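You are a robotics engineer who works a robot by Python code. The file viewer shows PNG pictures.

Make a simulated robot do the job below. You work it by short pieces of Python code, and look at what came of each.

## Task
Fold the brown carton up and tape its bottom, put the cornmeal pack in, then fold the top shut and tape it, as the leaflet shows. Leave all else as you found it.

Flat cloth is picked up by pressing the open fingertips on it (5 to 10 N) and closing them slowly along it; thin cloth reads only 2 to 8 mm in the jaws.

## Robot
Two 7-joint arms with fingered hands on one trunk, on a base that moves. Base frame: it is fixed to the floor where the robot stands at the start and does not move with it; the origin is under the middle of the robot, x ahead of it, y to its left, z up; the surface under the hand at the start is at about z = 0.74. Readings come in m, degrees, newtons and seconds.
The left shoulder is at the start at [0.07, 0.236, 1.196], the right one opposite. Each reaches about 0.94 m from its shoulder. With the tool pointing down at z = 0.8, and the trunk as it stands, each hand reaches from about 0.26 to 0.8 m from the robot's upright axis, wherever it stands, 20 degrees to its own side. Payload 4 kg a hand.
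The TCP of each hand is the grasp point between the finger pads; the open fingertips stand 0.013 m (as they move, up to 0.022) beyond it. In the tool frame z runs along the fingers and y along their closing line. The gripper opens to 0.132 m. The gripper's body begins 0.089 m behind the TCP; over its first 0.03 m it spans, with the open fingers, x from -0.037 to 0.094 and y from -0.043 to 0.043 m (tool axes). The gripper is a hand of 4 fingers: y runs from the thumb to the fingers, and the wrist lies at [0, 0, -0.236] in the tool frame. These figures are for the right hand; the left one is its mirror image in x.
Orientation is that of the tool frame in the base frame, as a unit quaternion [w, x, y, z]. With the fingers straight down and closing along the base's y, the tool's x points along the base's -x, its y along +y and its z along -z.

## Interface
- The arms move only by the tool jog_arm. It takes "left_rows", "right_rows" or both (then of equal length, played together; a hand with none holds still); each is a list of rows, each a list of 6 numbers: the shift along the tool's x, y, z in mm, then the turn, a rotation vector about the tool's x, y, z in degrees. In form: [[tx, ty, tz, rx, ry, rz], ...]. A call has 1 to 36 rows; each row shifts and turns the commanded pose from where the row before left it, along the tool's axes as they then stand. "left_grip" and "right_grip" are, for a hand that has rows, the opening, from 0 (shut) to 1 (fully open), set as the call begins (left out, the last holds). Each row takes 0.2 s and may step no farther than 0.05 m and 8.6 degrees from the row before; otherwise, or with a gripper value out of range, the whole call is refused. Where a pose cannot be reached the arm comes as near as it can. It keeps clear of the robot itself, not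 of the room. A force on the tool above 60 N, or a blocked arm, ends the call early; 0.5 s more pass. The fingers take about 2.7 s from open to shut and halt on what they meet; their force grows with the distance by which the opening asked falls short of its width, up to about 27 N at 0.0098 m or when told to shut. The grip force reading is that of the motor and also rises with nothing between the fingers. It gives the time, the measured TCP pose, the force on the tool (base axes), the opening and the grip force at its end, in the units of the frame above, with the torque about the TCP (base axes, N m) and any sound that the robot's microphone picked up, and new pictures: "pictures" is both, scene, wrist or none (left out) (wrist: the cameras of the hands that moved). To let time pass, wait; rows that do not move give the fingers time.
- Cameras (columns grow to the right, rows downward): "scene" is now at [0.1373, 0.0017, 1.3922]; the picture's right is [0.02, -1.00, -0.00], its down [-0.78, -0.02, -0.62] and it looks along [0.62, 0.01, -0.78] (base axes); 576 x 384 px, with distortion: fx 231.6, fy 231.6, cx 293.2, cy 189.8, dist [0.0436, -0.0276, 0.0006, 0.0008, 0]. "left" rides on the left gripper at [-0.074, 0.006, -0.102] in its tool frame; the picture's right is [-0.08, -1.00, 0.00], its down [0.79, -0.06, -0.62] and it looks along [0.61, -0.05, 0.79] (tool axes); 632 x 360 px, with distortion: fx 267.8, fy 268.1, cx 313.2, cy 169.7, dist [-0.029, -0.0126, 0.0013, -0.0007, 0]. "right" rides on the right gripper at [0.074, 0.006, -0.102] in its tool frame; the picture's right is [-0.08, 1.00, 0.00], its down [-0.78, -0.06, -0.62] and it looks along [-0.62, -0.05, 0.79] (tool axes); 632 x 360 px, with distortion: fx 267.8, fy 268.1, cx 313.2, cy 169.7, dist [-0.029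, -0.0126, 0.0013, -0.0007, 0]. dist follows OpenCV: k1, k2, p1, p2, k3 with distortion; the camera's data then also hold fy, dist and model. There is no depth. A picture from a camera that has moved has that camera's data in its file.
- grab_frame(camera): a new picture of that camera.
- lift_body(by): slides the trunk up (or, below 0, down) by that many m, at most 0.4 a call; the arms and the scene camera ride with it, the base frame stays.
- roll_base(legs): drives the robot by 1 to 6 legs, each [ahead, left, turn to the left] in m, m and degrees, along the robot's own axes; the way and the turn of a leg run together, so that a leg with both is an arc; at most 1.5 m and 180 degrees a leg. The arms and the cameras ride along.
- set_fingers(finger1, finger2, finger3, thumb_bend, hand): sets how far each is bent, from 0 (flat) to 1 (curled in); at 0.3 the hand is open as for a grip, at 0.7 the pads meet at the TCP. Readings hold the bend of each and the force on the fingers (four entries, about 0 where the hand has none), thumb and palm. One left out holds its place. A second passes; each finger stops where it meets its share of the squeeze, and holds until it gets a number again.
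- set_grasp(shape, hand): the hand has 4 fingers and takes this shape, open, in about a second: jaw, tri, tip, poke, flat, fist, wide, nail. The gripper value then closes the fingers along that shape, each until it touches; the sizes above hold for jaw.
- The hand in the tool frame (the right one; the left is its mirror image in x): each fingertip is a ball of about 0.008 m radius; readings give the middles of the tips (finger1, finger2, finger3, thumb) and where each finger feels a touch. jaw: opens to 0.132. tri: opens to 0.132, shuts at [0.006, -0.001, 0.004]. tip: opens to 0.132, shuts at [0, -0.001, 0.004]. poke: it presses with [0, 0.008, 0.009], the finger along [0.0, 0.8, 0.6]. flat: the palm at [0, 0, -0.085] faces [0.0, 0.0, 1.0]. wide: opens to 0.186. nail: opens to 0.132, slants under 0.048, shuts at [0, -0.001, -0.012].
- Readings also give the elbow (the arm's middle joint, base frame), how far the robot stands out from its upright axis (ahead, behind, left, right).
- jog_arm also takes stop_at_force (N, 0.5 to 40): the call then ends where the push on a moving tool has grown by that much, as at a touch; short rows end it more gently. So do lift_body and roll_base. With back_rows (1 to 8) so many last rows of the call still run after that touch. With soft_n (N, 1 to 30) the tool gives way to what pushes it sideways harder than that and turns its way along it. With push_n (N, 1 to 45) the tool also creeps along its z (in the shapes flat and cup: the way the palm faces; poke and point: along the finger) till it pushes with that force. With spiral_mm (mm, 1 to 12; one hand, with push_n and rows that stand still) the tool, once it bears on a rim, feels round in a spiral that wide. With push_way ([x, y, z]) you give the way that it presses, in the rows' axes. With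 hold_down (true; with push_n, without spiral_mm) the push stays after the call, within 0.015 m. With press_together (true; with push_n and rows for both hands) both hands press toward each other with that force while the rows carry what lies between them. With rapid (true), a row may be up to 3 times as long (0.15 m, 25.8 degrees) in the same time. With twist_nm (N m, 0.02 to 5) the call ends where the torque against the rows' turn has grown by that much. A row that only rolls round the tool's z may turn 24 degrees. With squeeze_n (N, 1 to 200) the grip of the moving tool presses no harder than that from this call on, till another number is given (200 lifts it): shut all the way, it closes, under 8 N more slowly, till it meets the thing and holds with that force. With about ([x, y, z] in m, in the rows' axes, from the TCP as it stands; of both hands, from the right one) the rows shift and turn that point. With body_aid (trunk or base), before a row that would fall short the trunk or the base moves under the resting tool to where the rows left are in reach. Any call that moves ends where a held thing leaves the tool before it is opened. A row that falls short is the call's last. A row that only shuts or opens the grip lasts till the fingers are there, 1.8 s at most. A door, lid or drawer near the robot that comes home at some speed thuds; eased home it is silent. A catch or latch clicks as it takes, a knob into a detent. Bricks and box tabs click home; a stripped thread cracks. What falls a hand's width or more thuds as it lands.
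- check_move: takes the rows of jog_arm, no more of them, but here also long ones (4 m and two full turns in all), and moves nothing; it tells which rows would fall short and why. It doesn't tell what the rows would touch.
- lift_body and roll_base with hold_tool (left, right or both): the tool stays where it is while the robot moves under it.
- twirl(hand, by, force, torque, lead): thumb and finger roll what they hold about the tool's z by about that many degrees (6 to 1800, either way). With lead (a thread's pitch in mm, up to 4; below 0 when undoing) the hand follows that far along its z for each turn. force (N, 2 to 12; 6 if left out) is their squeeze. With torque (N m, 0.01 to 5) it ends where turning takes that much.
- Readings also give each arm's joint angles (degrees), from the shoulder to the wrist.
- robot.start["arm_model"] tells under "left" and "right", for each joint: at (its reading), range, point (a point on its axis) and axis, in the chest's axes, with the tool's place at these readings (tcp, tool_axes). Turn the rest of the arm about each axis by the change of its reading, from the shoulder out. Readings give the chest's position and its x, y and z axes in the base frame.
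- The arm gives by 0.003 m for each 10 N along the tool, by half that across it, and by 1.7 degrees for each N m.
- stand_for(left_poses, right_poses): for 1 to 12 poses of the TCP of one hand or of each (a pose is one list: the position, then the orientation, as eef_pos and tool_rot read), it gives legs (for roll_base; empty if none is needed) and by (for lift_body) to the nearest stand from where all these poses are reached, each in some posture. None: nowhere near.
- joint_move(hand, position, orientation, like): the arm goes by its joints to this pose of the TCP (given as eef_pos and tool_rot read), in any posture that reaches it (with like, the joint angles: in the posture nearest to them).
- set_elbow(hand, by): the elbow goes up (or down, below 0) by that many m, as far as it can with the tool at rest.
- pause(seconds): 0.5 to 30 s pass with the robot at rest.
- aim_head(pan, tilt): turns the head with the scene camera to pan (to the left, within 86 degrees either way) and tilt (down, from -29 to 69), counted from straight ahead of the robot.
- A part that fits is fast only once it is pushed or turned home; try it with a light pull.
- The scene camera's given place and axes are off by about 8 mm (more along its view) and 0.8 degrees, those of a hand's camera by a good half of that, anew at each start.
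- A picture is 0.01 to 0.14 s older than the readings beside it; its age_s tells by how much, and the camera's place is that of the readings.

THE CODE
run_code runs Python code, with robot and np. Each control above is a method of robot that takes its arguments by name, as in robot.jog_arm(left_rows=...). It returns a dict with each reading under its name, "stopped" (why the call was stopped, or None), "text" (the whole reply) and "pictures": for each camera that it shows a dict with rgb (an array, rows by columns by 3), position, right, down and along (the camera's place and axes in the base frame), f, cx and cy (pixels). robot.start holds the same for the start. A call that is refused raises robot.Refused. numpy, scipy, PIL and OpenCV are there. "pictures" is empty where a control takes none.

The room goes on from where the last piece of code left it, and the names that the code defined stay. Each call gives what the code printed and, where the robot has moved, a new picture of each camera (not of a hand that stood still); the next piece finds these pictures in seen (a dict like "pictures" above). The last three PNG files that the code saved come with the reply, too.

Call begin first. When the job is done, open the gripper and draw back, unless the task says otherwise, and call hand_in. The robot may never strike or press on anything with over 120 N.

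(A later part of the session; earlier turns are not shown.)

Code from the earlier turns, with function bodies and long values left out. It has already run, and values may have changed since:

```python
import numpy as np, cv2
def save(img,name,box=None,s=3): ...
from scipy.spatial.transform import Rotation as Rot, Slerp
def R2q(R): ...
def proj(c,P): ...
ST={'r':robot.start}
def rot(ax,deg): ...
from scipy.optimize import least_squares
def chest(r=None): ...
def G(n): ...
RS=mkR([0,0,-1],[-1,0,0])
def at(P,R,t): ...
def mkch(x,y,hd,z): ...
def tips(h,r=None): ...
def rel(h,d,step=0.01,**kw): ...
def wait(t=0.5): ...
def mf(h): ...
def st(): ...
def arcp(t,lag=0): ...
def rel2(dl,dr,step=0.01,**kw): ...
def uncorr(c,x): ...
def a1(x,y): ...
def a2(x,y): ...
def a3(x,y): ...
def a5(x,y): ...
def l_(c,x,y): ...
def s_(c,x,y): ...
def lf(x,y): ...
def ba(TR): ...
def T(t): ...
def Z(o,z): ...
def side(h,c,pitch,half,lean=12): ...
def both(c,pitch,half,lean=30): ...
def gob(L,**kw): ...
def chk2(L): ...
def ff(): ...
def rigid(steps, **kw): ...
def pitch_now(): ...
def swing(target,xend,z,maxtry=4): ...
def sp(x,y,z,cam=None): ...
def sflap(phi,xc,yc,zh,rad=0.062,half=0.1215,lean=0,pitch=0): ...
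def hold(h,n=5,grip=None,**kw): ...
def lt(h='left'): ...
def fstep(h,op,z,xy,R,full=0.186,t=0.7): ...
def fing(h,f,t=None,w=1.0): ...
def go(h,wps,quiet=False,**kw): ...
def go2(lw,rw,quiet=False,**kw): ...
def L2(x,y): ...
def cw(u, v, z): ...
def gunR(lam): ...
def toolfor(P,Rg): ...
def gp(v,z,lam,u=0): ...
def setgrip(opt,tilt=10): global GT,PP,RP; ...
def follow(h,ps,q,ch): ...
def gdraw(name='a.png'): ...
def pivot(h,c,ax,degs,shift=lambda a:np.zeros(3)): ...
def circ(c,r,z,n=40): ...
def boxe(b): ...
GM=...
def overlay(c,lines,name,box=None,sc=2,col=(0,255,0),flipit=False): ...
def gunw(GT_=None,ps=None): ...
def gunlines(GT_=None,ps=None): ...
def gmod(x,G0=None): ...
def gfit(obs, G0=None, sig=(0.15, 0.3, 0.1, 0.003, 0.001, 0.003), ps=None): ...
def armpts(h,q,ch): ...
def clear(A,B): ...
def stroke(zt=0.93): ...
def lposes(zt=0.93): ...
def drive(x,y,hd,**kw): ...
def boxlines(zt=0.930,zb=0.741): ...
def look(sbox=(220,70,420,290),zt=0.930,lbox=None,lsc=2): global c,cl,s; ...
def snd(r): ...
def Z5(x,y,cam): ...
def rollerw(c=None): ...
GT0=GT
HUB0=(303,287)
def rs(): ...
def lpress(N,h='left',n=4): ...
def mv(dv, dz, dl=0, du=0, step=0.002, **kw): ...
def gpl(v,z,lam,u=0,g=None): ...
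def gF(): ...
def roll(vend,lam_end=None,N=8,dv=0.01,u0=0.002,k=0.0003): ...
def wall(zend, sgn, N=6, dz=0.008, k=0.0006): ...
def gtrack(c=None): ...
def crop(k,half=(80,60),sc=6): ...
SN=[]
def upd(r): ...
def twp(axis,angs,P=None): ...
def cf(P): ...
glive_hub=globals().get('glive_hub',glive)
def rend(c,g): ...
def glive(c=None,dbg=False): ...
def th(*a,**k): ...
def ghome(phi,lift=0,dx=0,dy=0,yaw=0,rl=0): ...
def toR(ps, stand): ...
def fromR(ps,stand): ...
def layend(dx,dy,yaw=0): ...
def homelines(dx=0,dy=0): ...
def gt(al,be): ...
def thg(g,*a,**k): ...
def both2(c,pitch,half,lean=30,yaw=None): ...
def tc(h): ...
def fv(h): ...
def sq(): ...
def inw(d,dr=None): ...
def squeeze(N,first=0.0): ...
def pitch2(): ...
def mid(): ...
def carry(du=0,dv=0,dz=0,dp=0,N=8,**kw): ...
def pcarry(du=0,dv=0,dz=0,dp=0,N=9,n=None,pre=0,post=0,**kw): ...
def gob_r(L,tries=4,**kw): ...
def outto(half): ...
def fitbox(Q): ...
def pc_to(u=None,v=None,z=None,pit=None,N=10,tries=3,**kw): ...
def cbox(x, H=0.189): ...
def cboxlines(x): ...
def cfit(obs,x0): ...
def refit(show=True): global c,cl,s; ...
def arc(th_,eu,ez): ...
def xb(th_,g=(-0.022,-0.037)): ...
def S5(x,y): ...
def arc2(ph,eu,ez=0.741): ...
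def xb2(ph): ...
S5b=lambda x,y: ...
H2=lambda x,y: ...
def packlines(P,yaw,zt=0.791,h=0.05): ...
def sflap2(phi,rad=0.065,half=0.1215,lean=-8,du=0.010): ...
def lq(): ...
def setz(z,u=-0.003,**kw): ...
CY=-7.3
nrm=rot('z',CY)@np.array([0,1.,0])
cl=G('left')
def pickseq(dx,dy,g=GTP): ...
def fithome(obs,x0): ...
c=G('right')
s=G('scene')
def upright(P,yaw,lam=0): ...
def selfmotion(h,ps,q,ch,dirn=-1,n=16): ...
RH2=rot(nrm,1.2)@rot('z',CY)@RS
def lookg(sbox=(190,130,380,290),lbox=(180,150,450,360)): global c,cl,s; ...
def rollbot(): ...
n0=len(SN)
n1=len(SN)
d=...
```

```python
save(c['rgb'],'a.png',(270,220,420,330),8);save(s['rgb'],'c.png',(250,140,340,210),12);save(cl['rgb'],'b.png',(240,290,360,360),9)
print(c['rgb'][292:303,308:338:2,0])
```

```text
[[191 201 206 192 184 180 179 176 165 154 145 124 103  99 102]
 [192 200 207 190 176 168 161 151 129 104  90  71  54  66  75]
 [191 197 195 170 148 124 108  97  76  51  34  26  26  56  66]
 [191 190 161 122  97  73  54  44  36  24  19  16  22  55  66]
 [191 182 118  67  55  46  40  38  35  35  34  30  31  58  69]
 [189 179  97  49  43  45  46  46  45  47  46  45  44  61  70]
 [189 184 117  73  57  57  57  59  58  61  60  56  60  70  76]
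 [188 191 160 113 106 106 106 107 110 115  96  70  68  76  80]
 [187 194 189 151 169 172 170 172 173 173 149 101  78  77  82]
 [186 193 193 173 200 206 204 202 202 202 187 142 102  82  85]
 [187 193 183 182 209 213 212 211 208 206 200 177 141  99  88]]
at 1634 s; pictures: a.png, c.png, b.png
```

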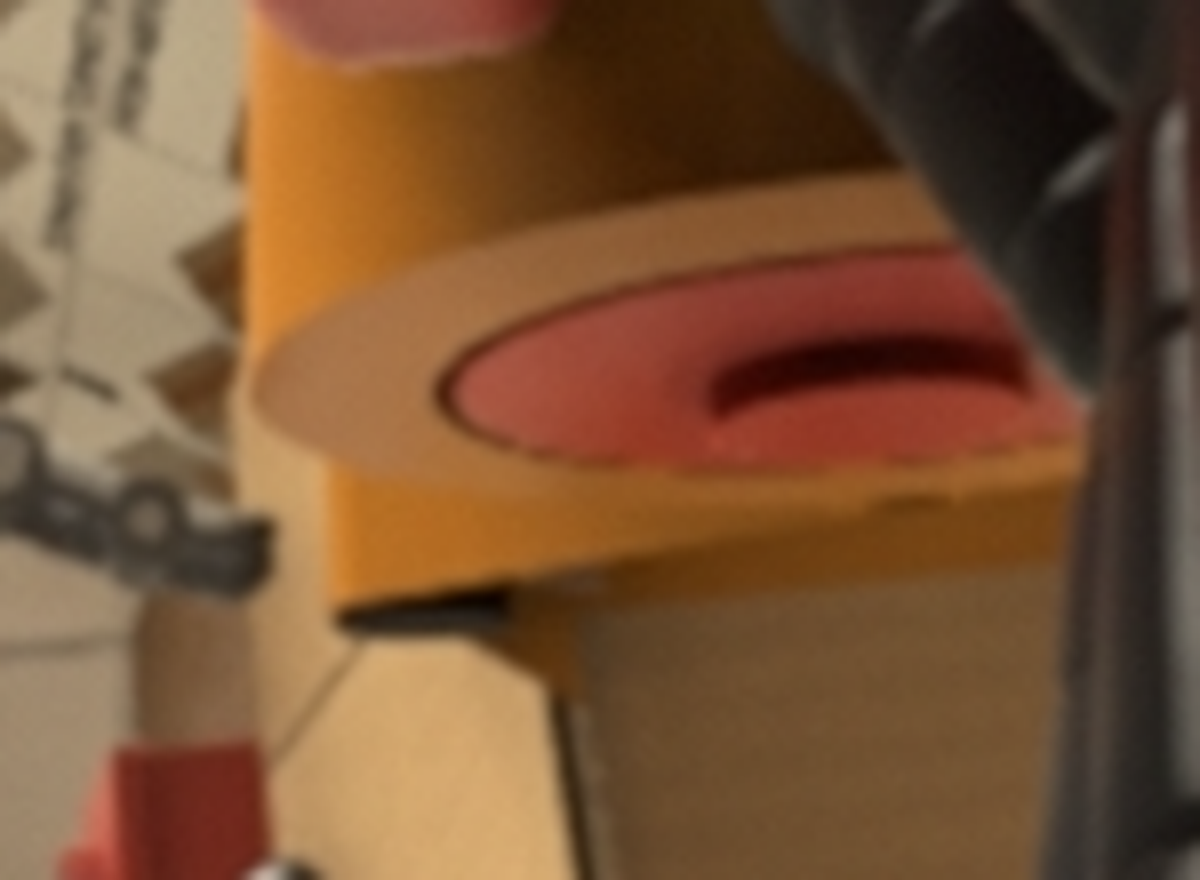

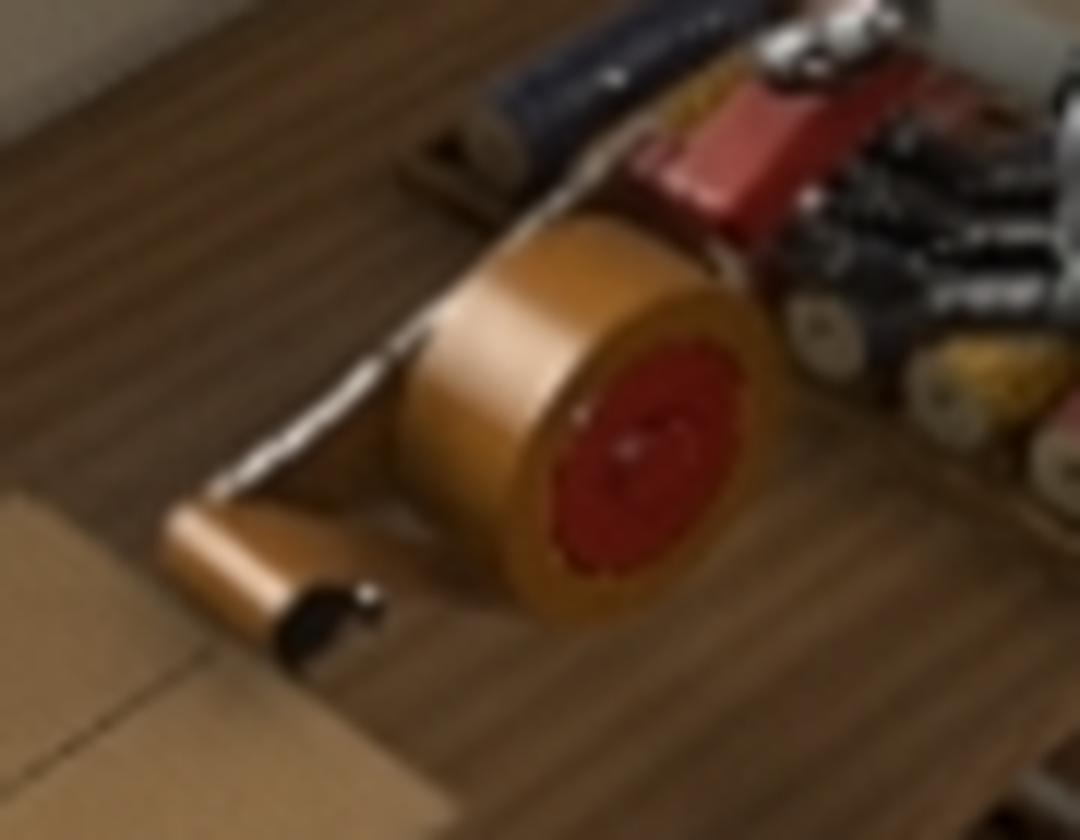

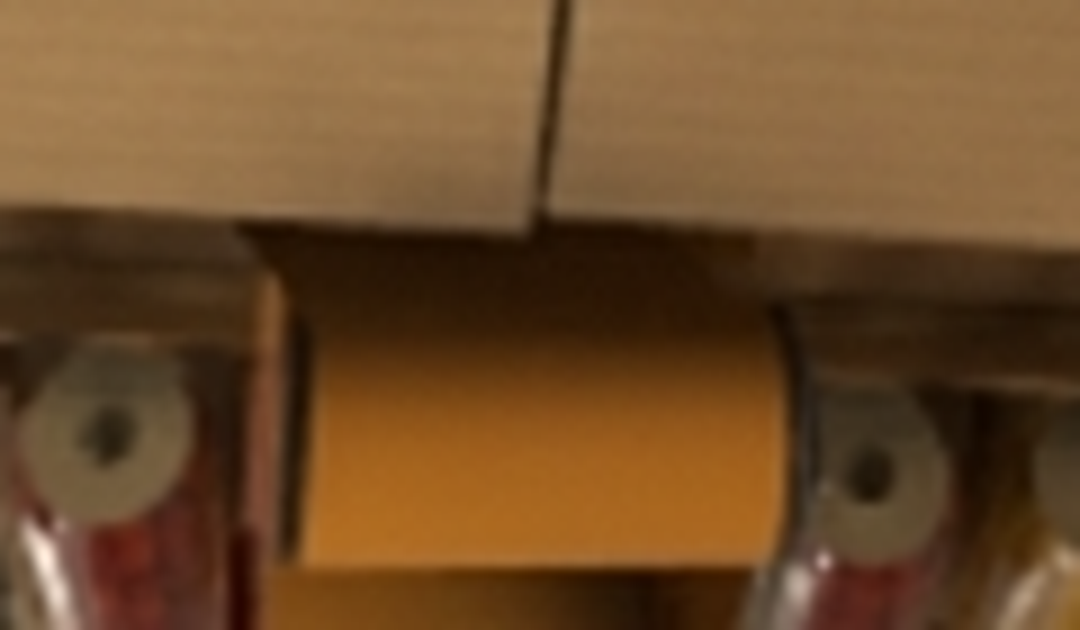

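```python
glive_old=glive
def glive(c=None,dbg=False):
    c=c or G('right');g,al,be=glive_hub(c);e,sg=rend(c,g);u,v=proj(c,e)[0];u-=3;v-=4
    im=cv2.GaussianBlur(c['rgb'].astype(float),(3,3),0.6);x0,y0=int(u-22),int(v-11);sub=im[y0:y0+23,x0:x0+45]
    rb=sub[...,0]-sub[...,2];m=(rb<0.42*np.median(rb))&(sub[...,0]<0.62*np.median(sub[...,0]))
    n,lab,stt,cen=cv2.connectedComponentsWithStats(m.astype(np.uint8));best=None
    for k in range(1,n):
        x,y,w,h,a=stt[k]
        if a<35 or w>28 or w<14 or h>11 or x==0: continue
        ab=im[y0+y-5:y0+y-1,x0+x+3:x0+x+12].reshape(-1,3).mean(0)
        if ab[0]<2.2*ab[2]: continue
        if best is None or a>stt[best][4]: best=k
    if best is None:
        if dbg: print('no roller',stt[1:].tolist())
        return g,al+0.8,be+0.8
    x,y,w,h,a=stt[best];uu=x0+x-0.5+11.3;vv=y0+y+h-0.5-2.8
    def f(z):
        P,Rg=gunw(gmod(np.r_[np.radians([0,z[0],z[1]]),0,0,0],GT0));return proj(c,P+Rg@np.array([0,0,sg*0.026]))[0]-[uu,vv]
    z=least_squares(f,[al,be]).x
    if dbg: print('blob',x+x0,y+y0,w,h,a,'->',uu,vv,'hub',round(al,1),round(be,1),'roller',z.round(1))
    if abs(z[0]-al)>4 or abs(z[1]-be)>4: return g,al,be
    return gmod(np.r_[np.radians([0,z[0],z[1]]),0,0,0],GT0),z[0],z[1]
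g,al,be=glive(c,True);print(al,be,cf(gunw(g)[0]))
g2=gfit([(c,323,296.7,[0,0,-0.026]),(c,378.5,273.5,[0.1045,0.0605,-0.030]),(s,276,191.3,[0,0,-0.026]),(s,303.7,177.7,[0.1045,0.0605,-0.028])],G0=g);print(cf(gunw(g2)[0]),rot('z',-CY)@gunw(g2)[1],rot('z',-CY)@gunw(g)[1])
lookg()
```

```text
blob 315 294 19 5 64 -> 325.8 295.7 hub 2.8 -7.8 roller [  5.2 -10.1]
5.18345895254124 -10.066501919154323 [ 0.0034 -0.1318  0.8611]
deg [-9.  -0.6  2.4] mm [-2.1 -0.6  2.1] res [-0.6 -0.1  0.7 -0.1 -0.1 -0.1  1.1  0.9]
[ 0.0035 -0.1294  0.8599] [[-0.0442 -0.1179  0.992 ]
 [-0.9188 -0.3851 -0.0867]
 [ 0.3923 -0.9153 -0.0914]] [[-0.0778  0.0414  0.9961]
 [-0.9194 -0.3893 -0.0556]
 [ 0.3855 -0.9202  0.0684]]
at 1634 s; pictures: a.png, b.png, c.png
```

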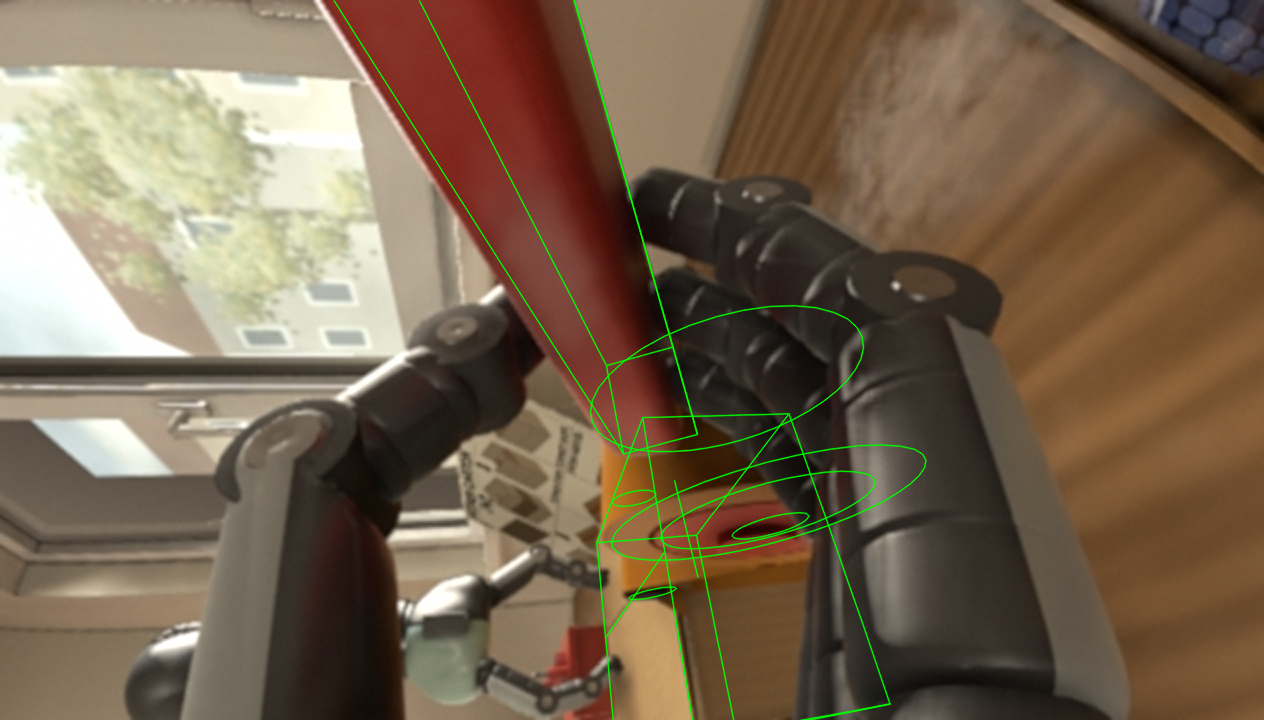

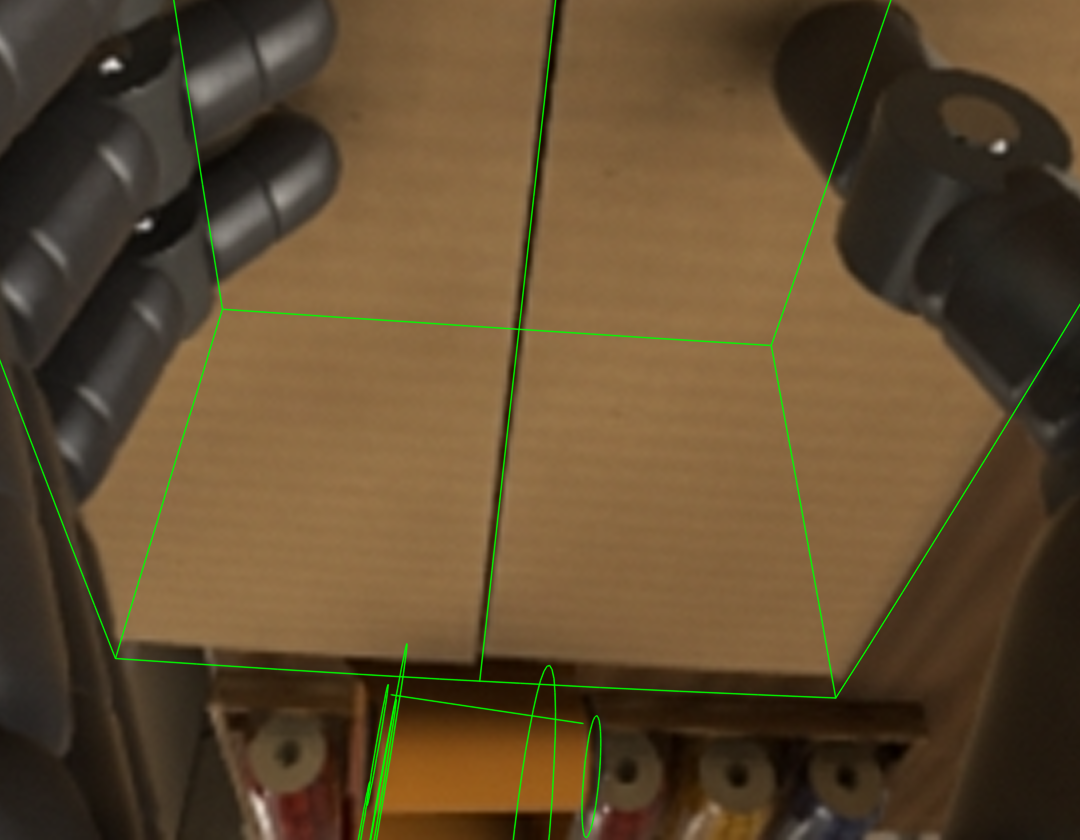

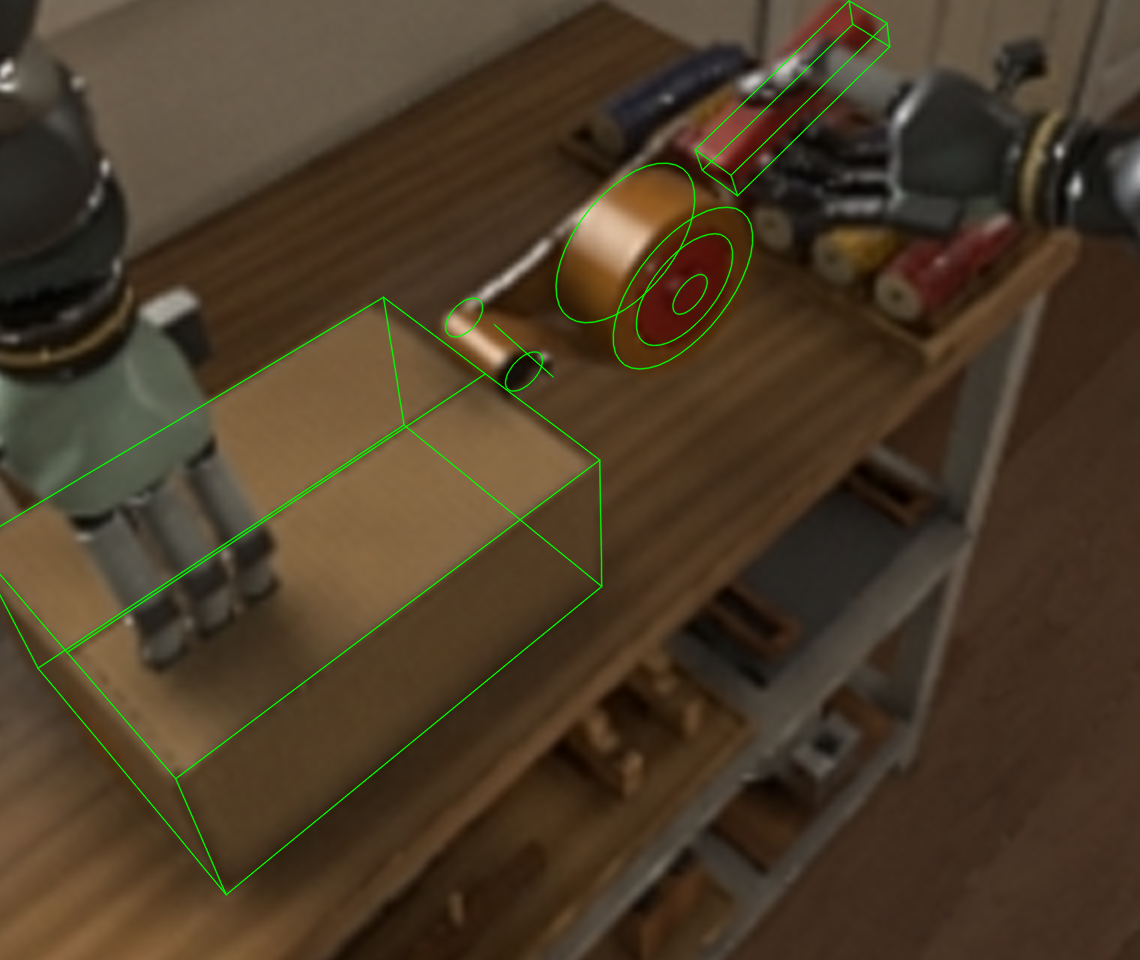

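```python
n1=len(SN)
mv(-0.002,0.006,dl=20,step=0.003);d=rs();print(ST['r']['right_joint angles'])
mv(-0.133-d[1],0.867-d[2],dl=20,step=0.003);d=rs();print(ST['r']['right_joint angles'])
mv(-0.131-d[1],0.867-d[2],dl=18,step=0.003);d=rs();print(ST['r']['right_joint angles'],ST['r']['right_elbow'],SN[n1:])
lookg((190,100,380,260))
```

```text
cmd [-0.115  0.899] roller [ 0.0035 -0.131   0.8686] lam -48 (al 5.2 be -8.7) F [-0.3  0.  -0.3] T [-0.23  0.06 -0.02] ff [4.5, 7.7, 13.8] | FL [-1.2  0.9 16.9]
[45.7, 6.8, 7.1, 68.8, -71.0, -23.8, 171.1]
cmd [-0.105  0.894] roller [-0.0008 -0.1291  0.8713] lam -29 (al 3.8 be -8.4) F [-0.1  0.1 -0.3] T [-0.1   0.03  0.03] ff [5.1, 7.2, 12.7] | FL [-1.4  0.7 16.7]
[43.0, 5.8, 1.2, 87.8, -69.1, -33.3, 167.7]
cmd [-0.105  0.879] roller [-0.0018 -0.1269  0.8682] lam -13 (al 3.3 be -6.2) F [0.3 0.  0. ] T [-0.02  0.04  0.01] ff [6.2, 7.1, 11.2] | FL [-1.   0.5 16.9]
[40.5, 4.5, -5.2, 101.2, -66.0, -42.6, 159.7] [0.1752, -0.2322, 0.9132] []
at 1646 s; pictures: scene, right, a.png, b.png, c.png
```

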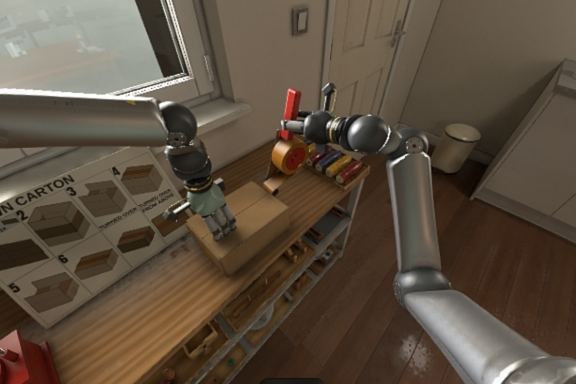

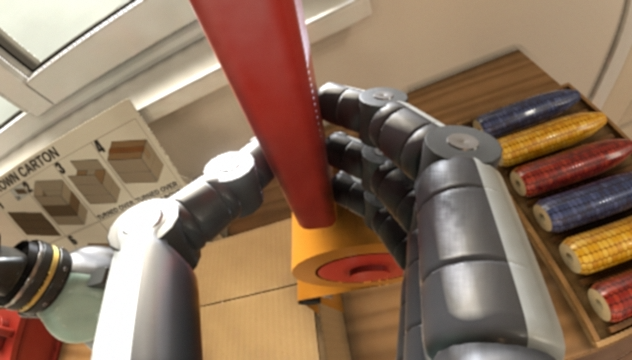

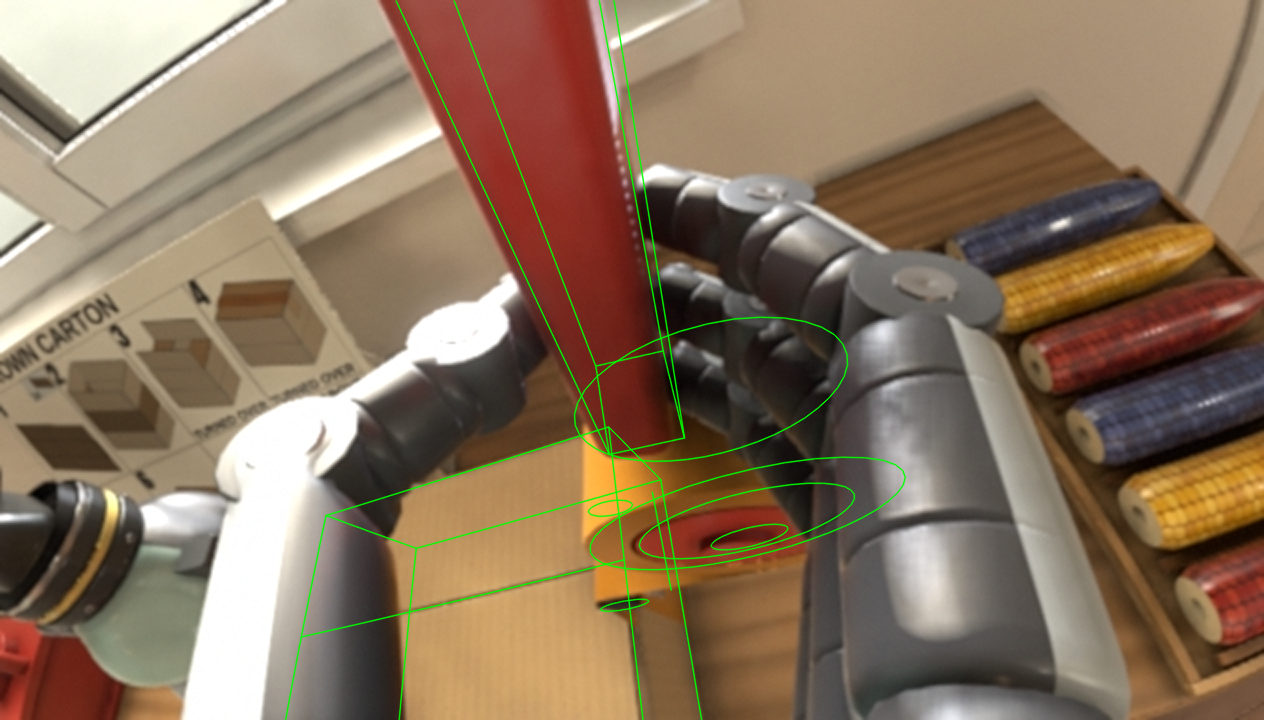

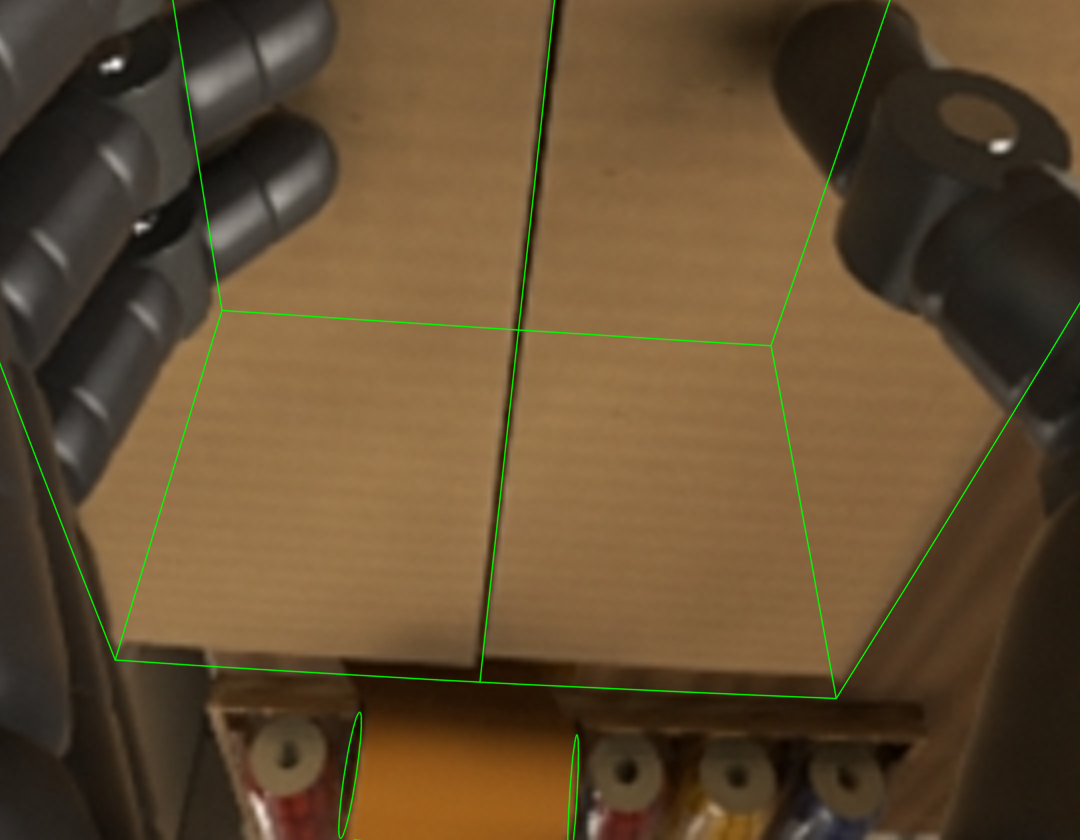

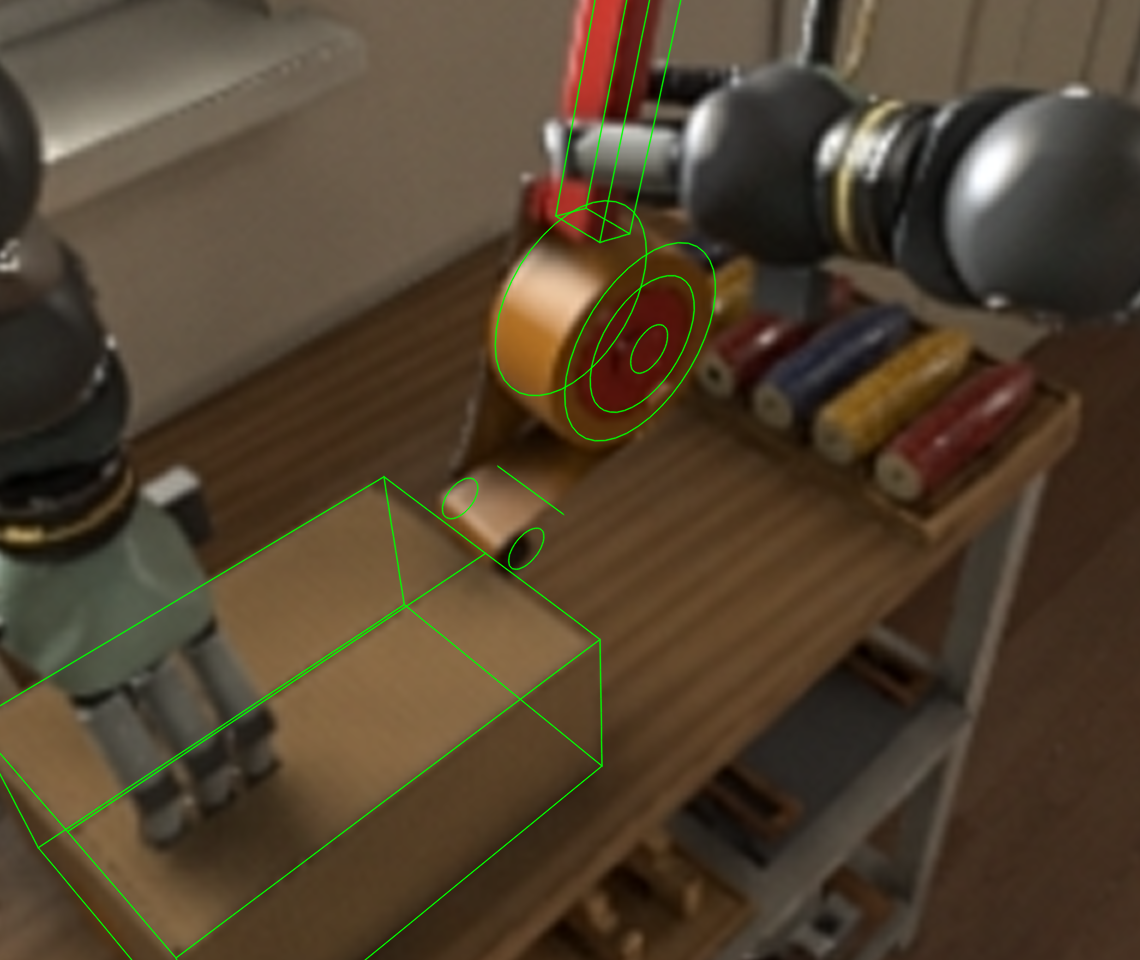

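```python
save(c['rgb'],'a.png',(270,215,420,330),8);save(s['rgb'],'c.png',(250,80,330,205),9)
g=glive(c,True)[0];print(rot('z',-CY)@gunw(g)[1])
```

```text
blob 301 299 19 6 69 -> 311.8 301.7 hub 1.4 -5.1 roller [ 3.3 -6.2]
[[-0.0495  0.0298  0.9983]
 [-0.2282 -0.9735  0.0177]
 [ 0.9724 -0.2269  0.055 ]]
at 1646 s; pictures: a.png, c.png
```

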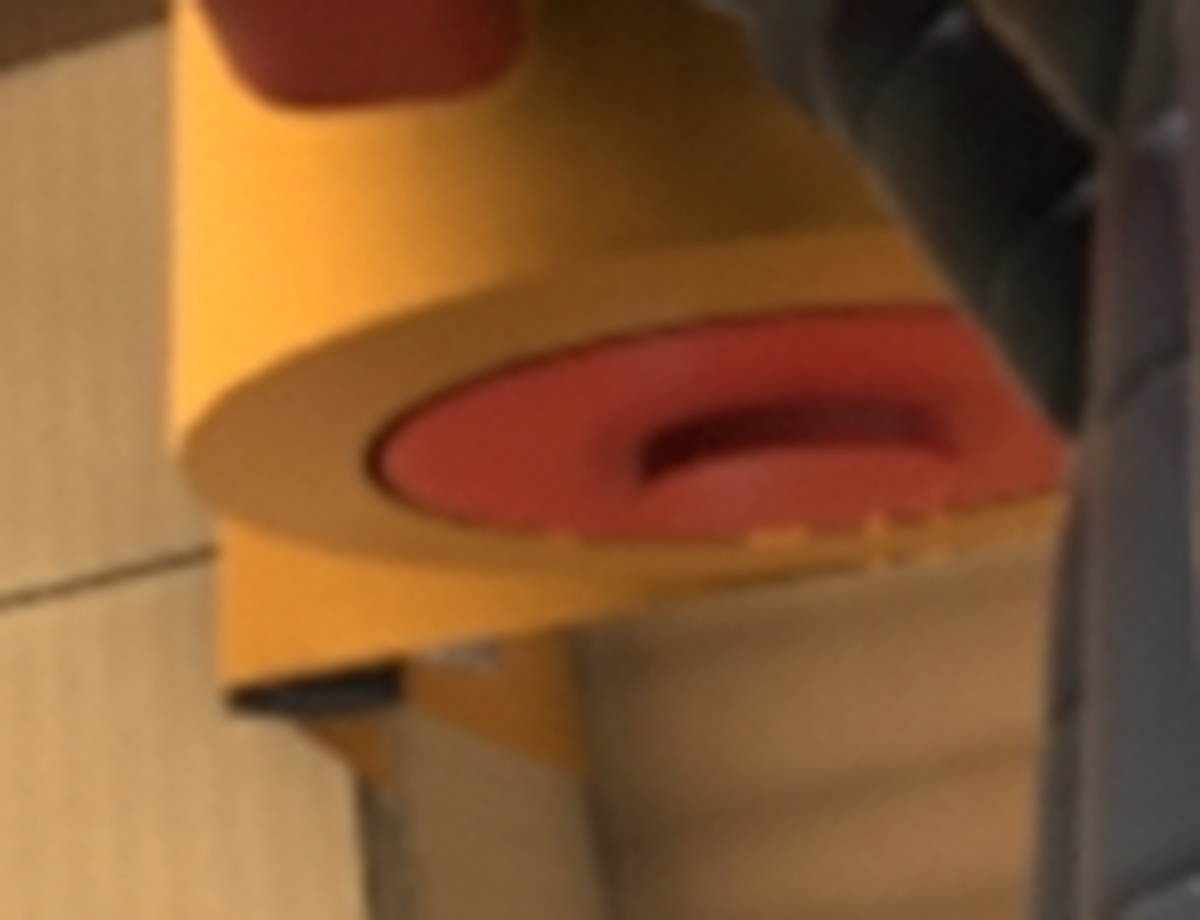

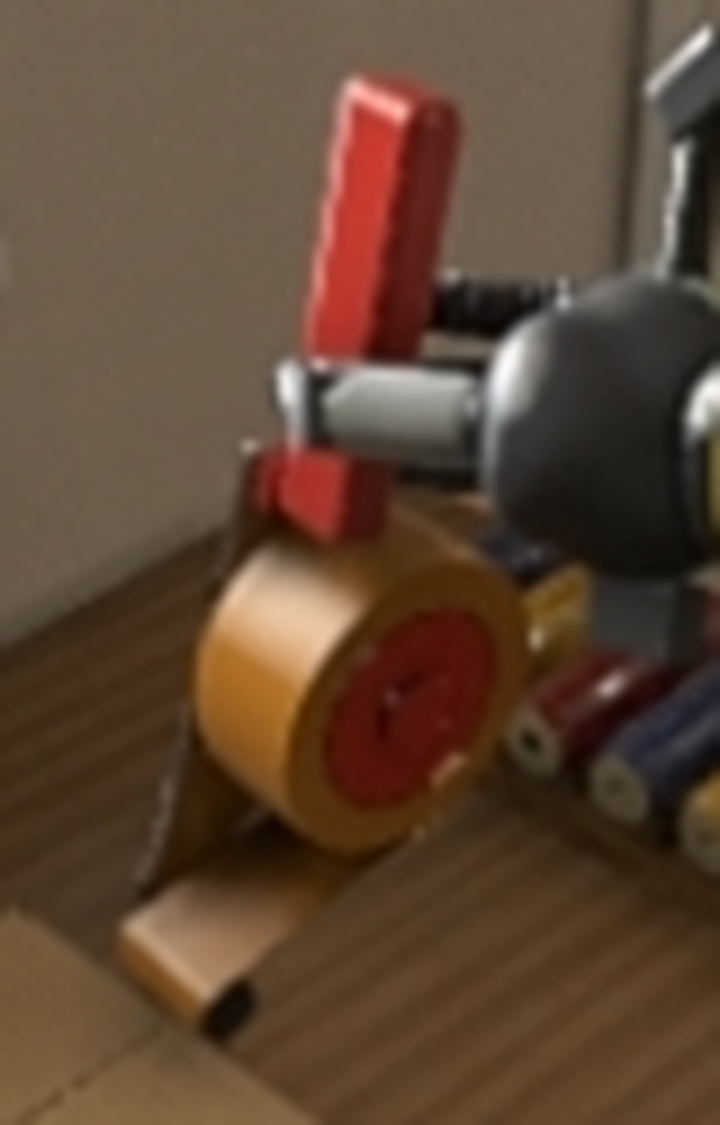

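```python
A8=lambda x,y:(270+(x+0.5)/8-0.5,215+(y+0.5)/8-0.5);C9=lambda x,y:(250+(x+0.5)/9-0.5,80+(y+0.5)/9-0.5)
obs=[(c,*A8(318,692),[0,0,-0.026])]+[(c,*A8(*p),GM[0]) for p in[(185,460),(400,310),(850,232),(400,562),(900,548)]]+[(c,*A8(*p),GM[1]) for p in[(372,462),(600,332),(900,303),(600,543),(1000,507)]]
obs+=[(s,*C9(228,1012),[0,0,-0.026]),(s,*C9(410,708),[0.1045,0.0605,-0.027]),(s,*C9(402,100),[0.292,0.0345,0])]
g2=gfit(obs,G0=g);print(cf(gunw(g2)[0]));print(rot('z',-CY)@gunw(g2)[1])
Ls=gunlines(g2);overlay(c,Ls,'a.png');overlay(s,Ls,'c.png',(230,70,350,210),7);overlay(cl,Ls,'b.png',(180,250,450,360),4)
```

```text
deg [-6.4 -0.3  1.5] mm [-4.9 -0.1  2.6] res [ 0.8 -0.5  1.1  0.5  1.3  0.2  0.7  0.3  1.3  0.   0.1  0.4  0.9  0.1  1.6  1.   2.3  0.5]
[ 0.0006 -0.1262  0.8627]
[[-0.0355 -0.085   0.9958]
 [-0.2226 -0.9707 -0.0907]
 [ 0.9743 -0.2249  0.0155]]
at 1646 s; pictures: a.png, c.png, b.png
```

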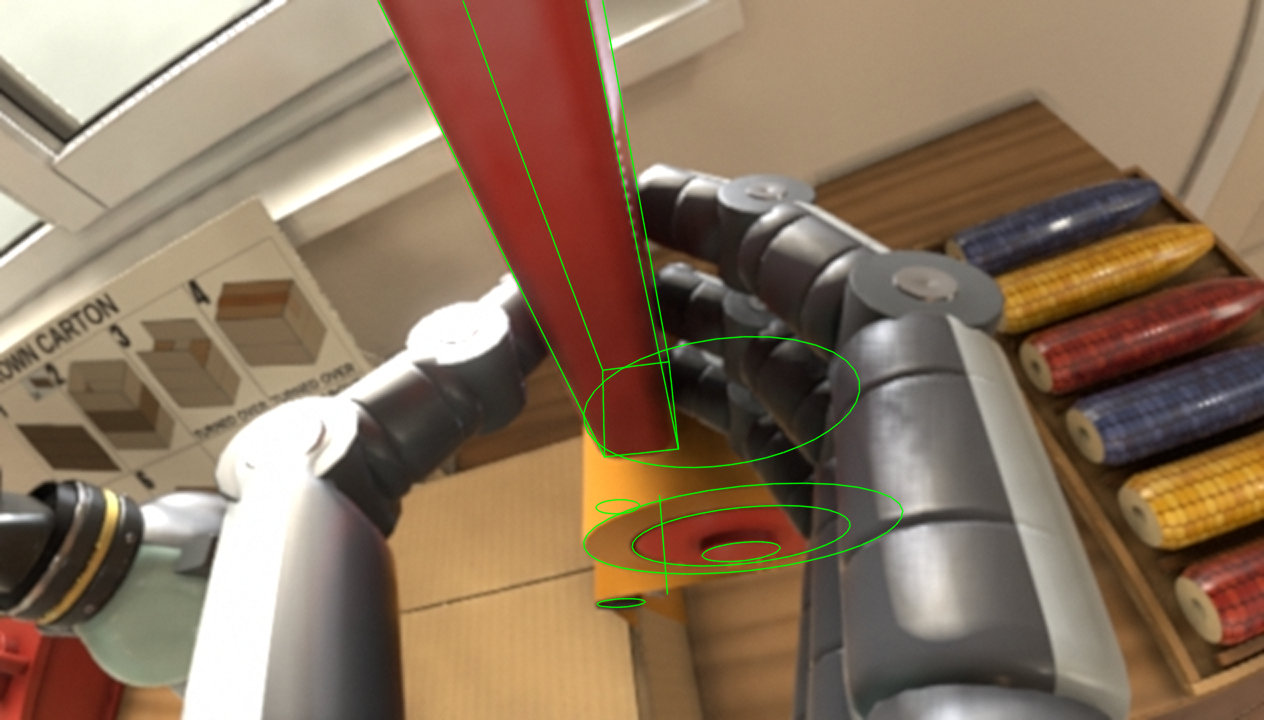

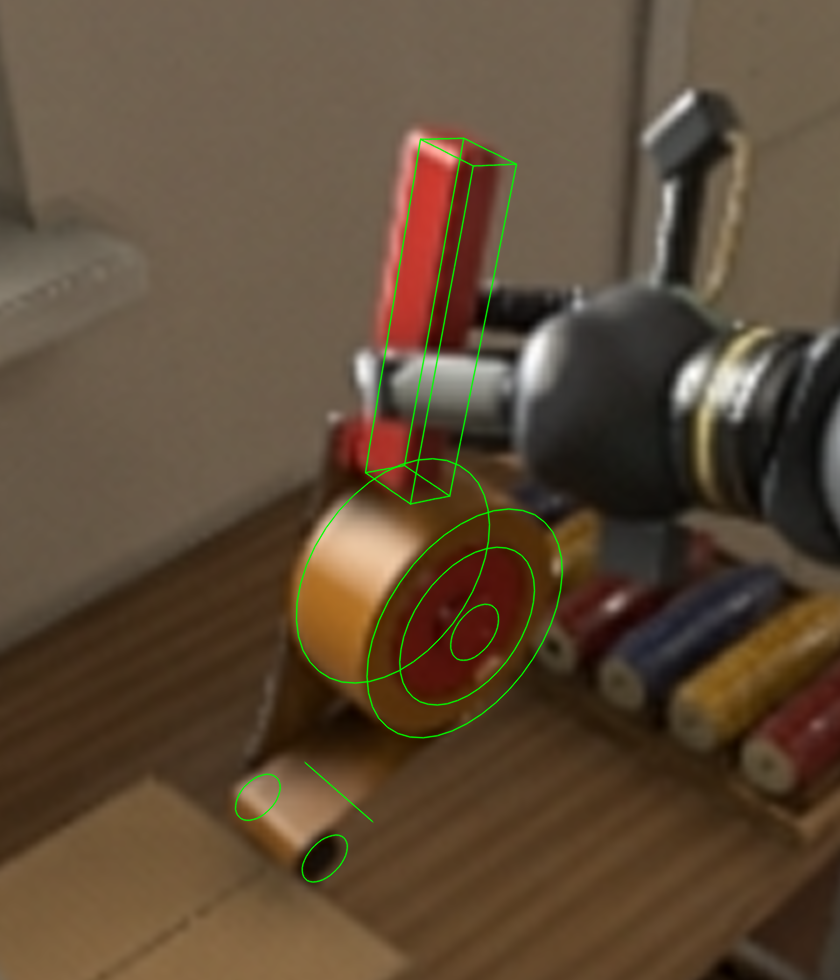

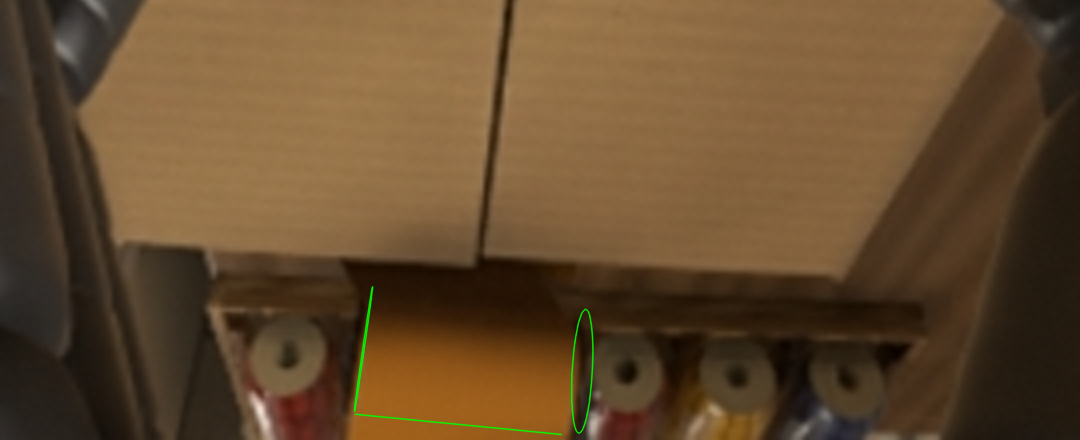

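```python
GT0_old=GT0;HUB0_old=HUB0
Qm=Rot.from_rotvec(np.radians([0,3.3,-6.2])).inv().as_rotvec();GT0=gmod(np.r_[Qm,0,0,0],g2)
HUB0=(HUB0_old[0]-3,HUB0_old[1]+4)
g,al,be=glive(None,True);GT=g;print(cf(gunw()[0]))
r=go('right',[gp(-0.128,0.868,-7,0.0)],step=0.003,dstep=1.5,quiet=True);d=rs();print(rot('z',-CY)@gunw(glive()[0])[1],ST['r']['right_joint angles'])
T2=[gp(-0.125,0.868,-6),gp(-0.08,0.859,-3),gp(-0.04,0.859,0),gp(0.04,0.859,11),gp(0.12,0.859,22),gp(0.14,0.86,45),gp(0.14,0.86,67),gp(0.1345,0.80,67),gp(0.142,0.792,45),gp(0.142,0.792,28)]
RL=rot('z',CY)@rot('x',-9)@rot('y',4)@RS
Lf=[(cw(0,0.072,0.858),RH2),(cw(0,0.072,0.90),RH2),at(cw(0.066,0.06,0.89),RL,np.array([0,0.074,0.005])),at(cw(0.066,0.06,0.855),RL,np.array([0,0.074,0.005]))]
res=[]
for x in (0.19,0.22):
  for y in (0.26,0.32):
    for hd in (-52.4,):
      for z in (1.22,1.26,1.30):
        ch=mkch(x,y,hd,z);m,Q=follow('right',T2,[42,15,-10,83,-51,-27,134],ch)
        m2,Q2=follow('left',Lf,[101,11,-124,72,-62,21,18],ch);print(x,y,z,round(m,1),round(m2,1),Q[0].round(0),Q[-3].round(0),Q2[-1].round(0))
```

```text
blob 301 299 19 6 71 -> 311.8 301.7 hub 3.0 -6.1 roller [ 3.  -6.7]
[-0.0007 -0.1277  0.8621]
cmd [-0.127  0.866] roller [ 0.0066 -0.1258  0.8668] lam -7 (al 4.3 be -6.2) F [0.2 0.  0.1] T [ 0.03  0.03 -0.01] ff [6.5, 7.3, 10.7] | FL [-1.1  0.4 17.6]
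[[-0.0285 -0.0089  0.9996]
 [-0.1252 -0.992  -0.0124]
 [ 0.9917 -0.1255  0.0271]] [43.6, 4.5, -7.5, 99.7, -68.3, -41.3, 157.0]
0.19 0.26 1.22 -9.3 21.0 [ 44.  13. -12.  85. -57. -27. 145.] [  80.  -22. -123.   98.    1.  -88.  145.] [  97.   25. -122.   58.  -60.   26.   -7.]
0.19 0.26 1.26 6.2 21.8 [ 40.  12. -11.  84. -54. -25. 139.] [  7. -15. -85.  80.  56. -13.  26.] [  92.   24. -120.   54.  -58.   24.   -9.]
0.19 0.26 1.3 7.3 22.6 [ 36.  12. -11.  82. -51. -23. 134.] [  7. -15. -86.  72.  56.  -9.  33.] [  87.   22. -119.   49.  -56.   23.  -11.]
0.19 0.32 1.22 -3.8 16.8 [ 51.  18. -17.  72. -55. -17. 142.] [  86.  -22. -131.   97.    2.  -88.  154.] [  92.    8. -129.   30.  -60.   41.  -12.]
0.19 0.32 1.26 13.0 13.8 [ 47.  15. -12.  70. -54. -18. 135.] [ 15.  -8. -87.  84.  56. -20.  33.] [  87.    6. -133.   26.  -55.   43.   -9.]
0.19 0.32 1.3 13.9 6.2 [ 44.  13. -11.  67. -52. -17. 129.] [ 15.  -9. -88.  77.  55. -16.  39.] [  83.    4. -141.   23.  -45.   47.   -2.]
0.22 0.26 1.22 -7.2 22.0 [ 41.  17. -11.  90. -60. -25. 148.] [  77.  -22. -119.  101.  -29.  -96.  169.] [  98.   26. -121.   66.  -59.   22.   -1.]
0.22 0.26 1.26 9.7 22.5 [ 37.  17. -12.  89. -55. -23. 143.] [  2. -11. -84.  86.  56. -11.  22.] [  93.   25. -120.   62.  -57.   20.   -3.]
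0.22 0.26 1.3 11.1 23.2 [ 33.  14.  -9.  86. -54. -22. 136.] [  3. -11. -85.  79.  55.  -8.  28.] [  88.   24. -118.   58.  -55.   19.   -6.]
0.22 0.32 1.22 14.2 21.4 [ 49.  21. -15.  77. -57. -17. 145.] [ 11.  -6. -83.  96.  56. -22.  22.] [  94.   12. -123.   43.  -60.   31.   -7.]
0.22 0.32 1.26 16.2 21.9 [ 45.  20. -15.  76. -54. -15. 140.] [ 11.  -5. -85.  90.  55. -18.  28.] [  89.   11. -122.   38.  -59.   30.   -9.]
0.22 0.32 1.3 17.4 22.4 [ 41.  17. -10.  73. -54. -15. 132.] [ 11.  -5. -86.  83.  55. -14.  34.] [  84.    7. -123.   29.  -57.   32.  -11.]
at 1648 s; pictures: scene, right
```

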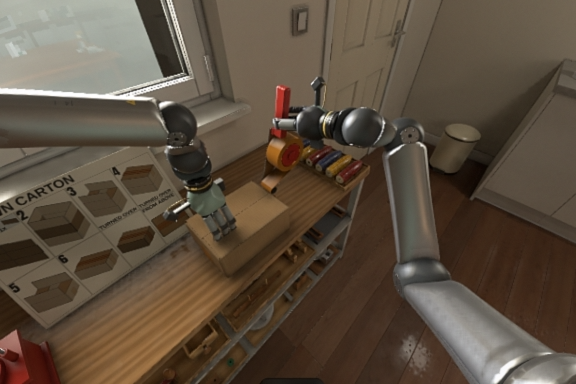

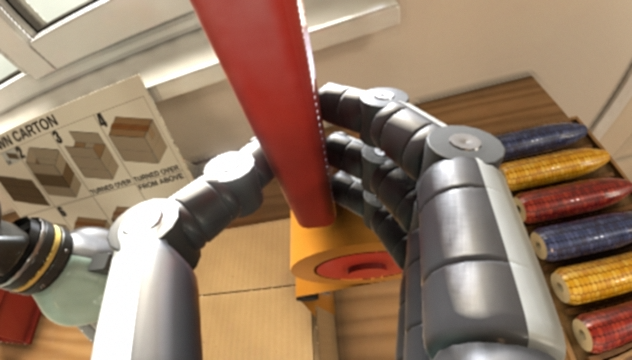

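```python
n1=len(SN)
mv(-0.002,0.003,du=-0.005);d=rs()
r=upd(robot.lift_body(by=1.26-chest()[0][2],hold_tool='both'));print(r['stopped'],chest()[0]);d=rs();lq()
drive(0.22,0.315,-52.4,hold_tool='both');d=rs();lq();print(ST['r']['right_joint angles'],ST['r']['left_joint angles'],ST['r']['right_elbow'],SN[n1:])
lookg((230,100,420,260))
```

```text
cmd [-0.13   0.872] roller [ 0.0019 -0.1268  0.8728] lam -8 (al 4.2 be -5.6) F [ 0.3 -0.  -0.1] T [0.01 0.02 0.01] ff [6.7, 7.3, 10.7] | FL [-0.9 -0.2 15.9]
None [0.1901 0.1783 1.2569]
cmd [-0.129  0.87 ] roller [ 0.0027 -0.1266  0.8713] lam -8 (al 4.8 be -5.8) F [ 0.3 -0.3 -0.1] T [0.   0.04 0.04] ff [6.5, 8.3, 10.7] | FL [-2.3  1.  17.9]
fing [-0.033   0.8547] (90, 0.054) thumb [0.0374 0.8557] (89, 0.05) bend [0.55, 0.54, 0.54, 0.54] ff [0.0, 1.0, 1.9, 0.0, 14.2] F [-1.7  1.6 17.3] tcp [0.0014 0.0699 0.8593]
[0.2173, 0.3145, -52.3] None
cmd [-0.133  0.87 ] roller [ 0.0012 -0.1272  0.8713] lam -8 (al 3.9 be -5.1) F [-0.5 -0.1 -0.1] T [0.03 0.02 0.04] ff [6.1, 8.3, 10.6] | FL [-1.6  3.1 10.7]
fing [-0.0301  0.8553] (90, 0.057) thumb [0.0405 0.8558] (89, 0.047) bend [0.54, 0.54, 0.54, 0.53] ff [1.7, 0.4, 0.3, 0.1, 2.9] F [-0.6  0.1  5. ] tcp [0.0038 0.0685 0.86  ]
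[42.3, 13.0, -2.2, 76.4, -61.4, -22.8, 134.2] [99.0, 10.9, -125.1, 74.0, -59.7, 17.6, 20.6] [0.1687, -0.1306, 1.0327] []
at 1658 s; pictures: scene, right, a.png, b.png, c.png
```

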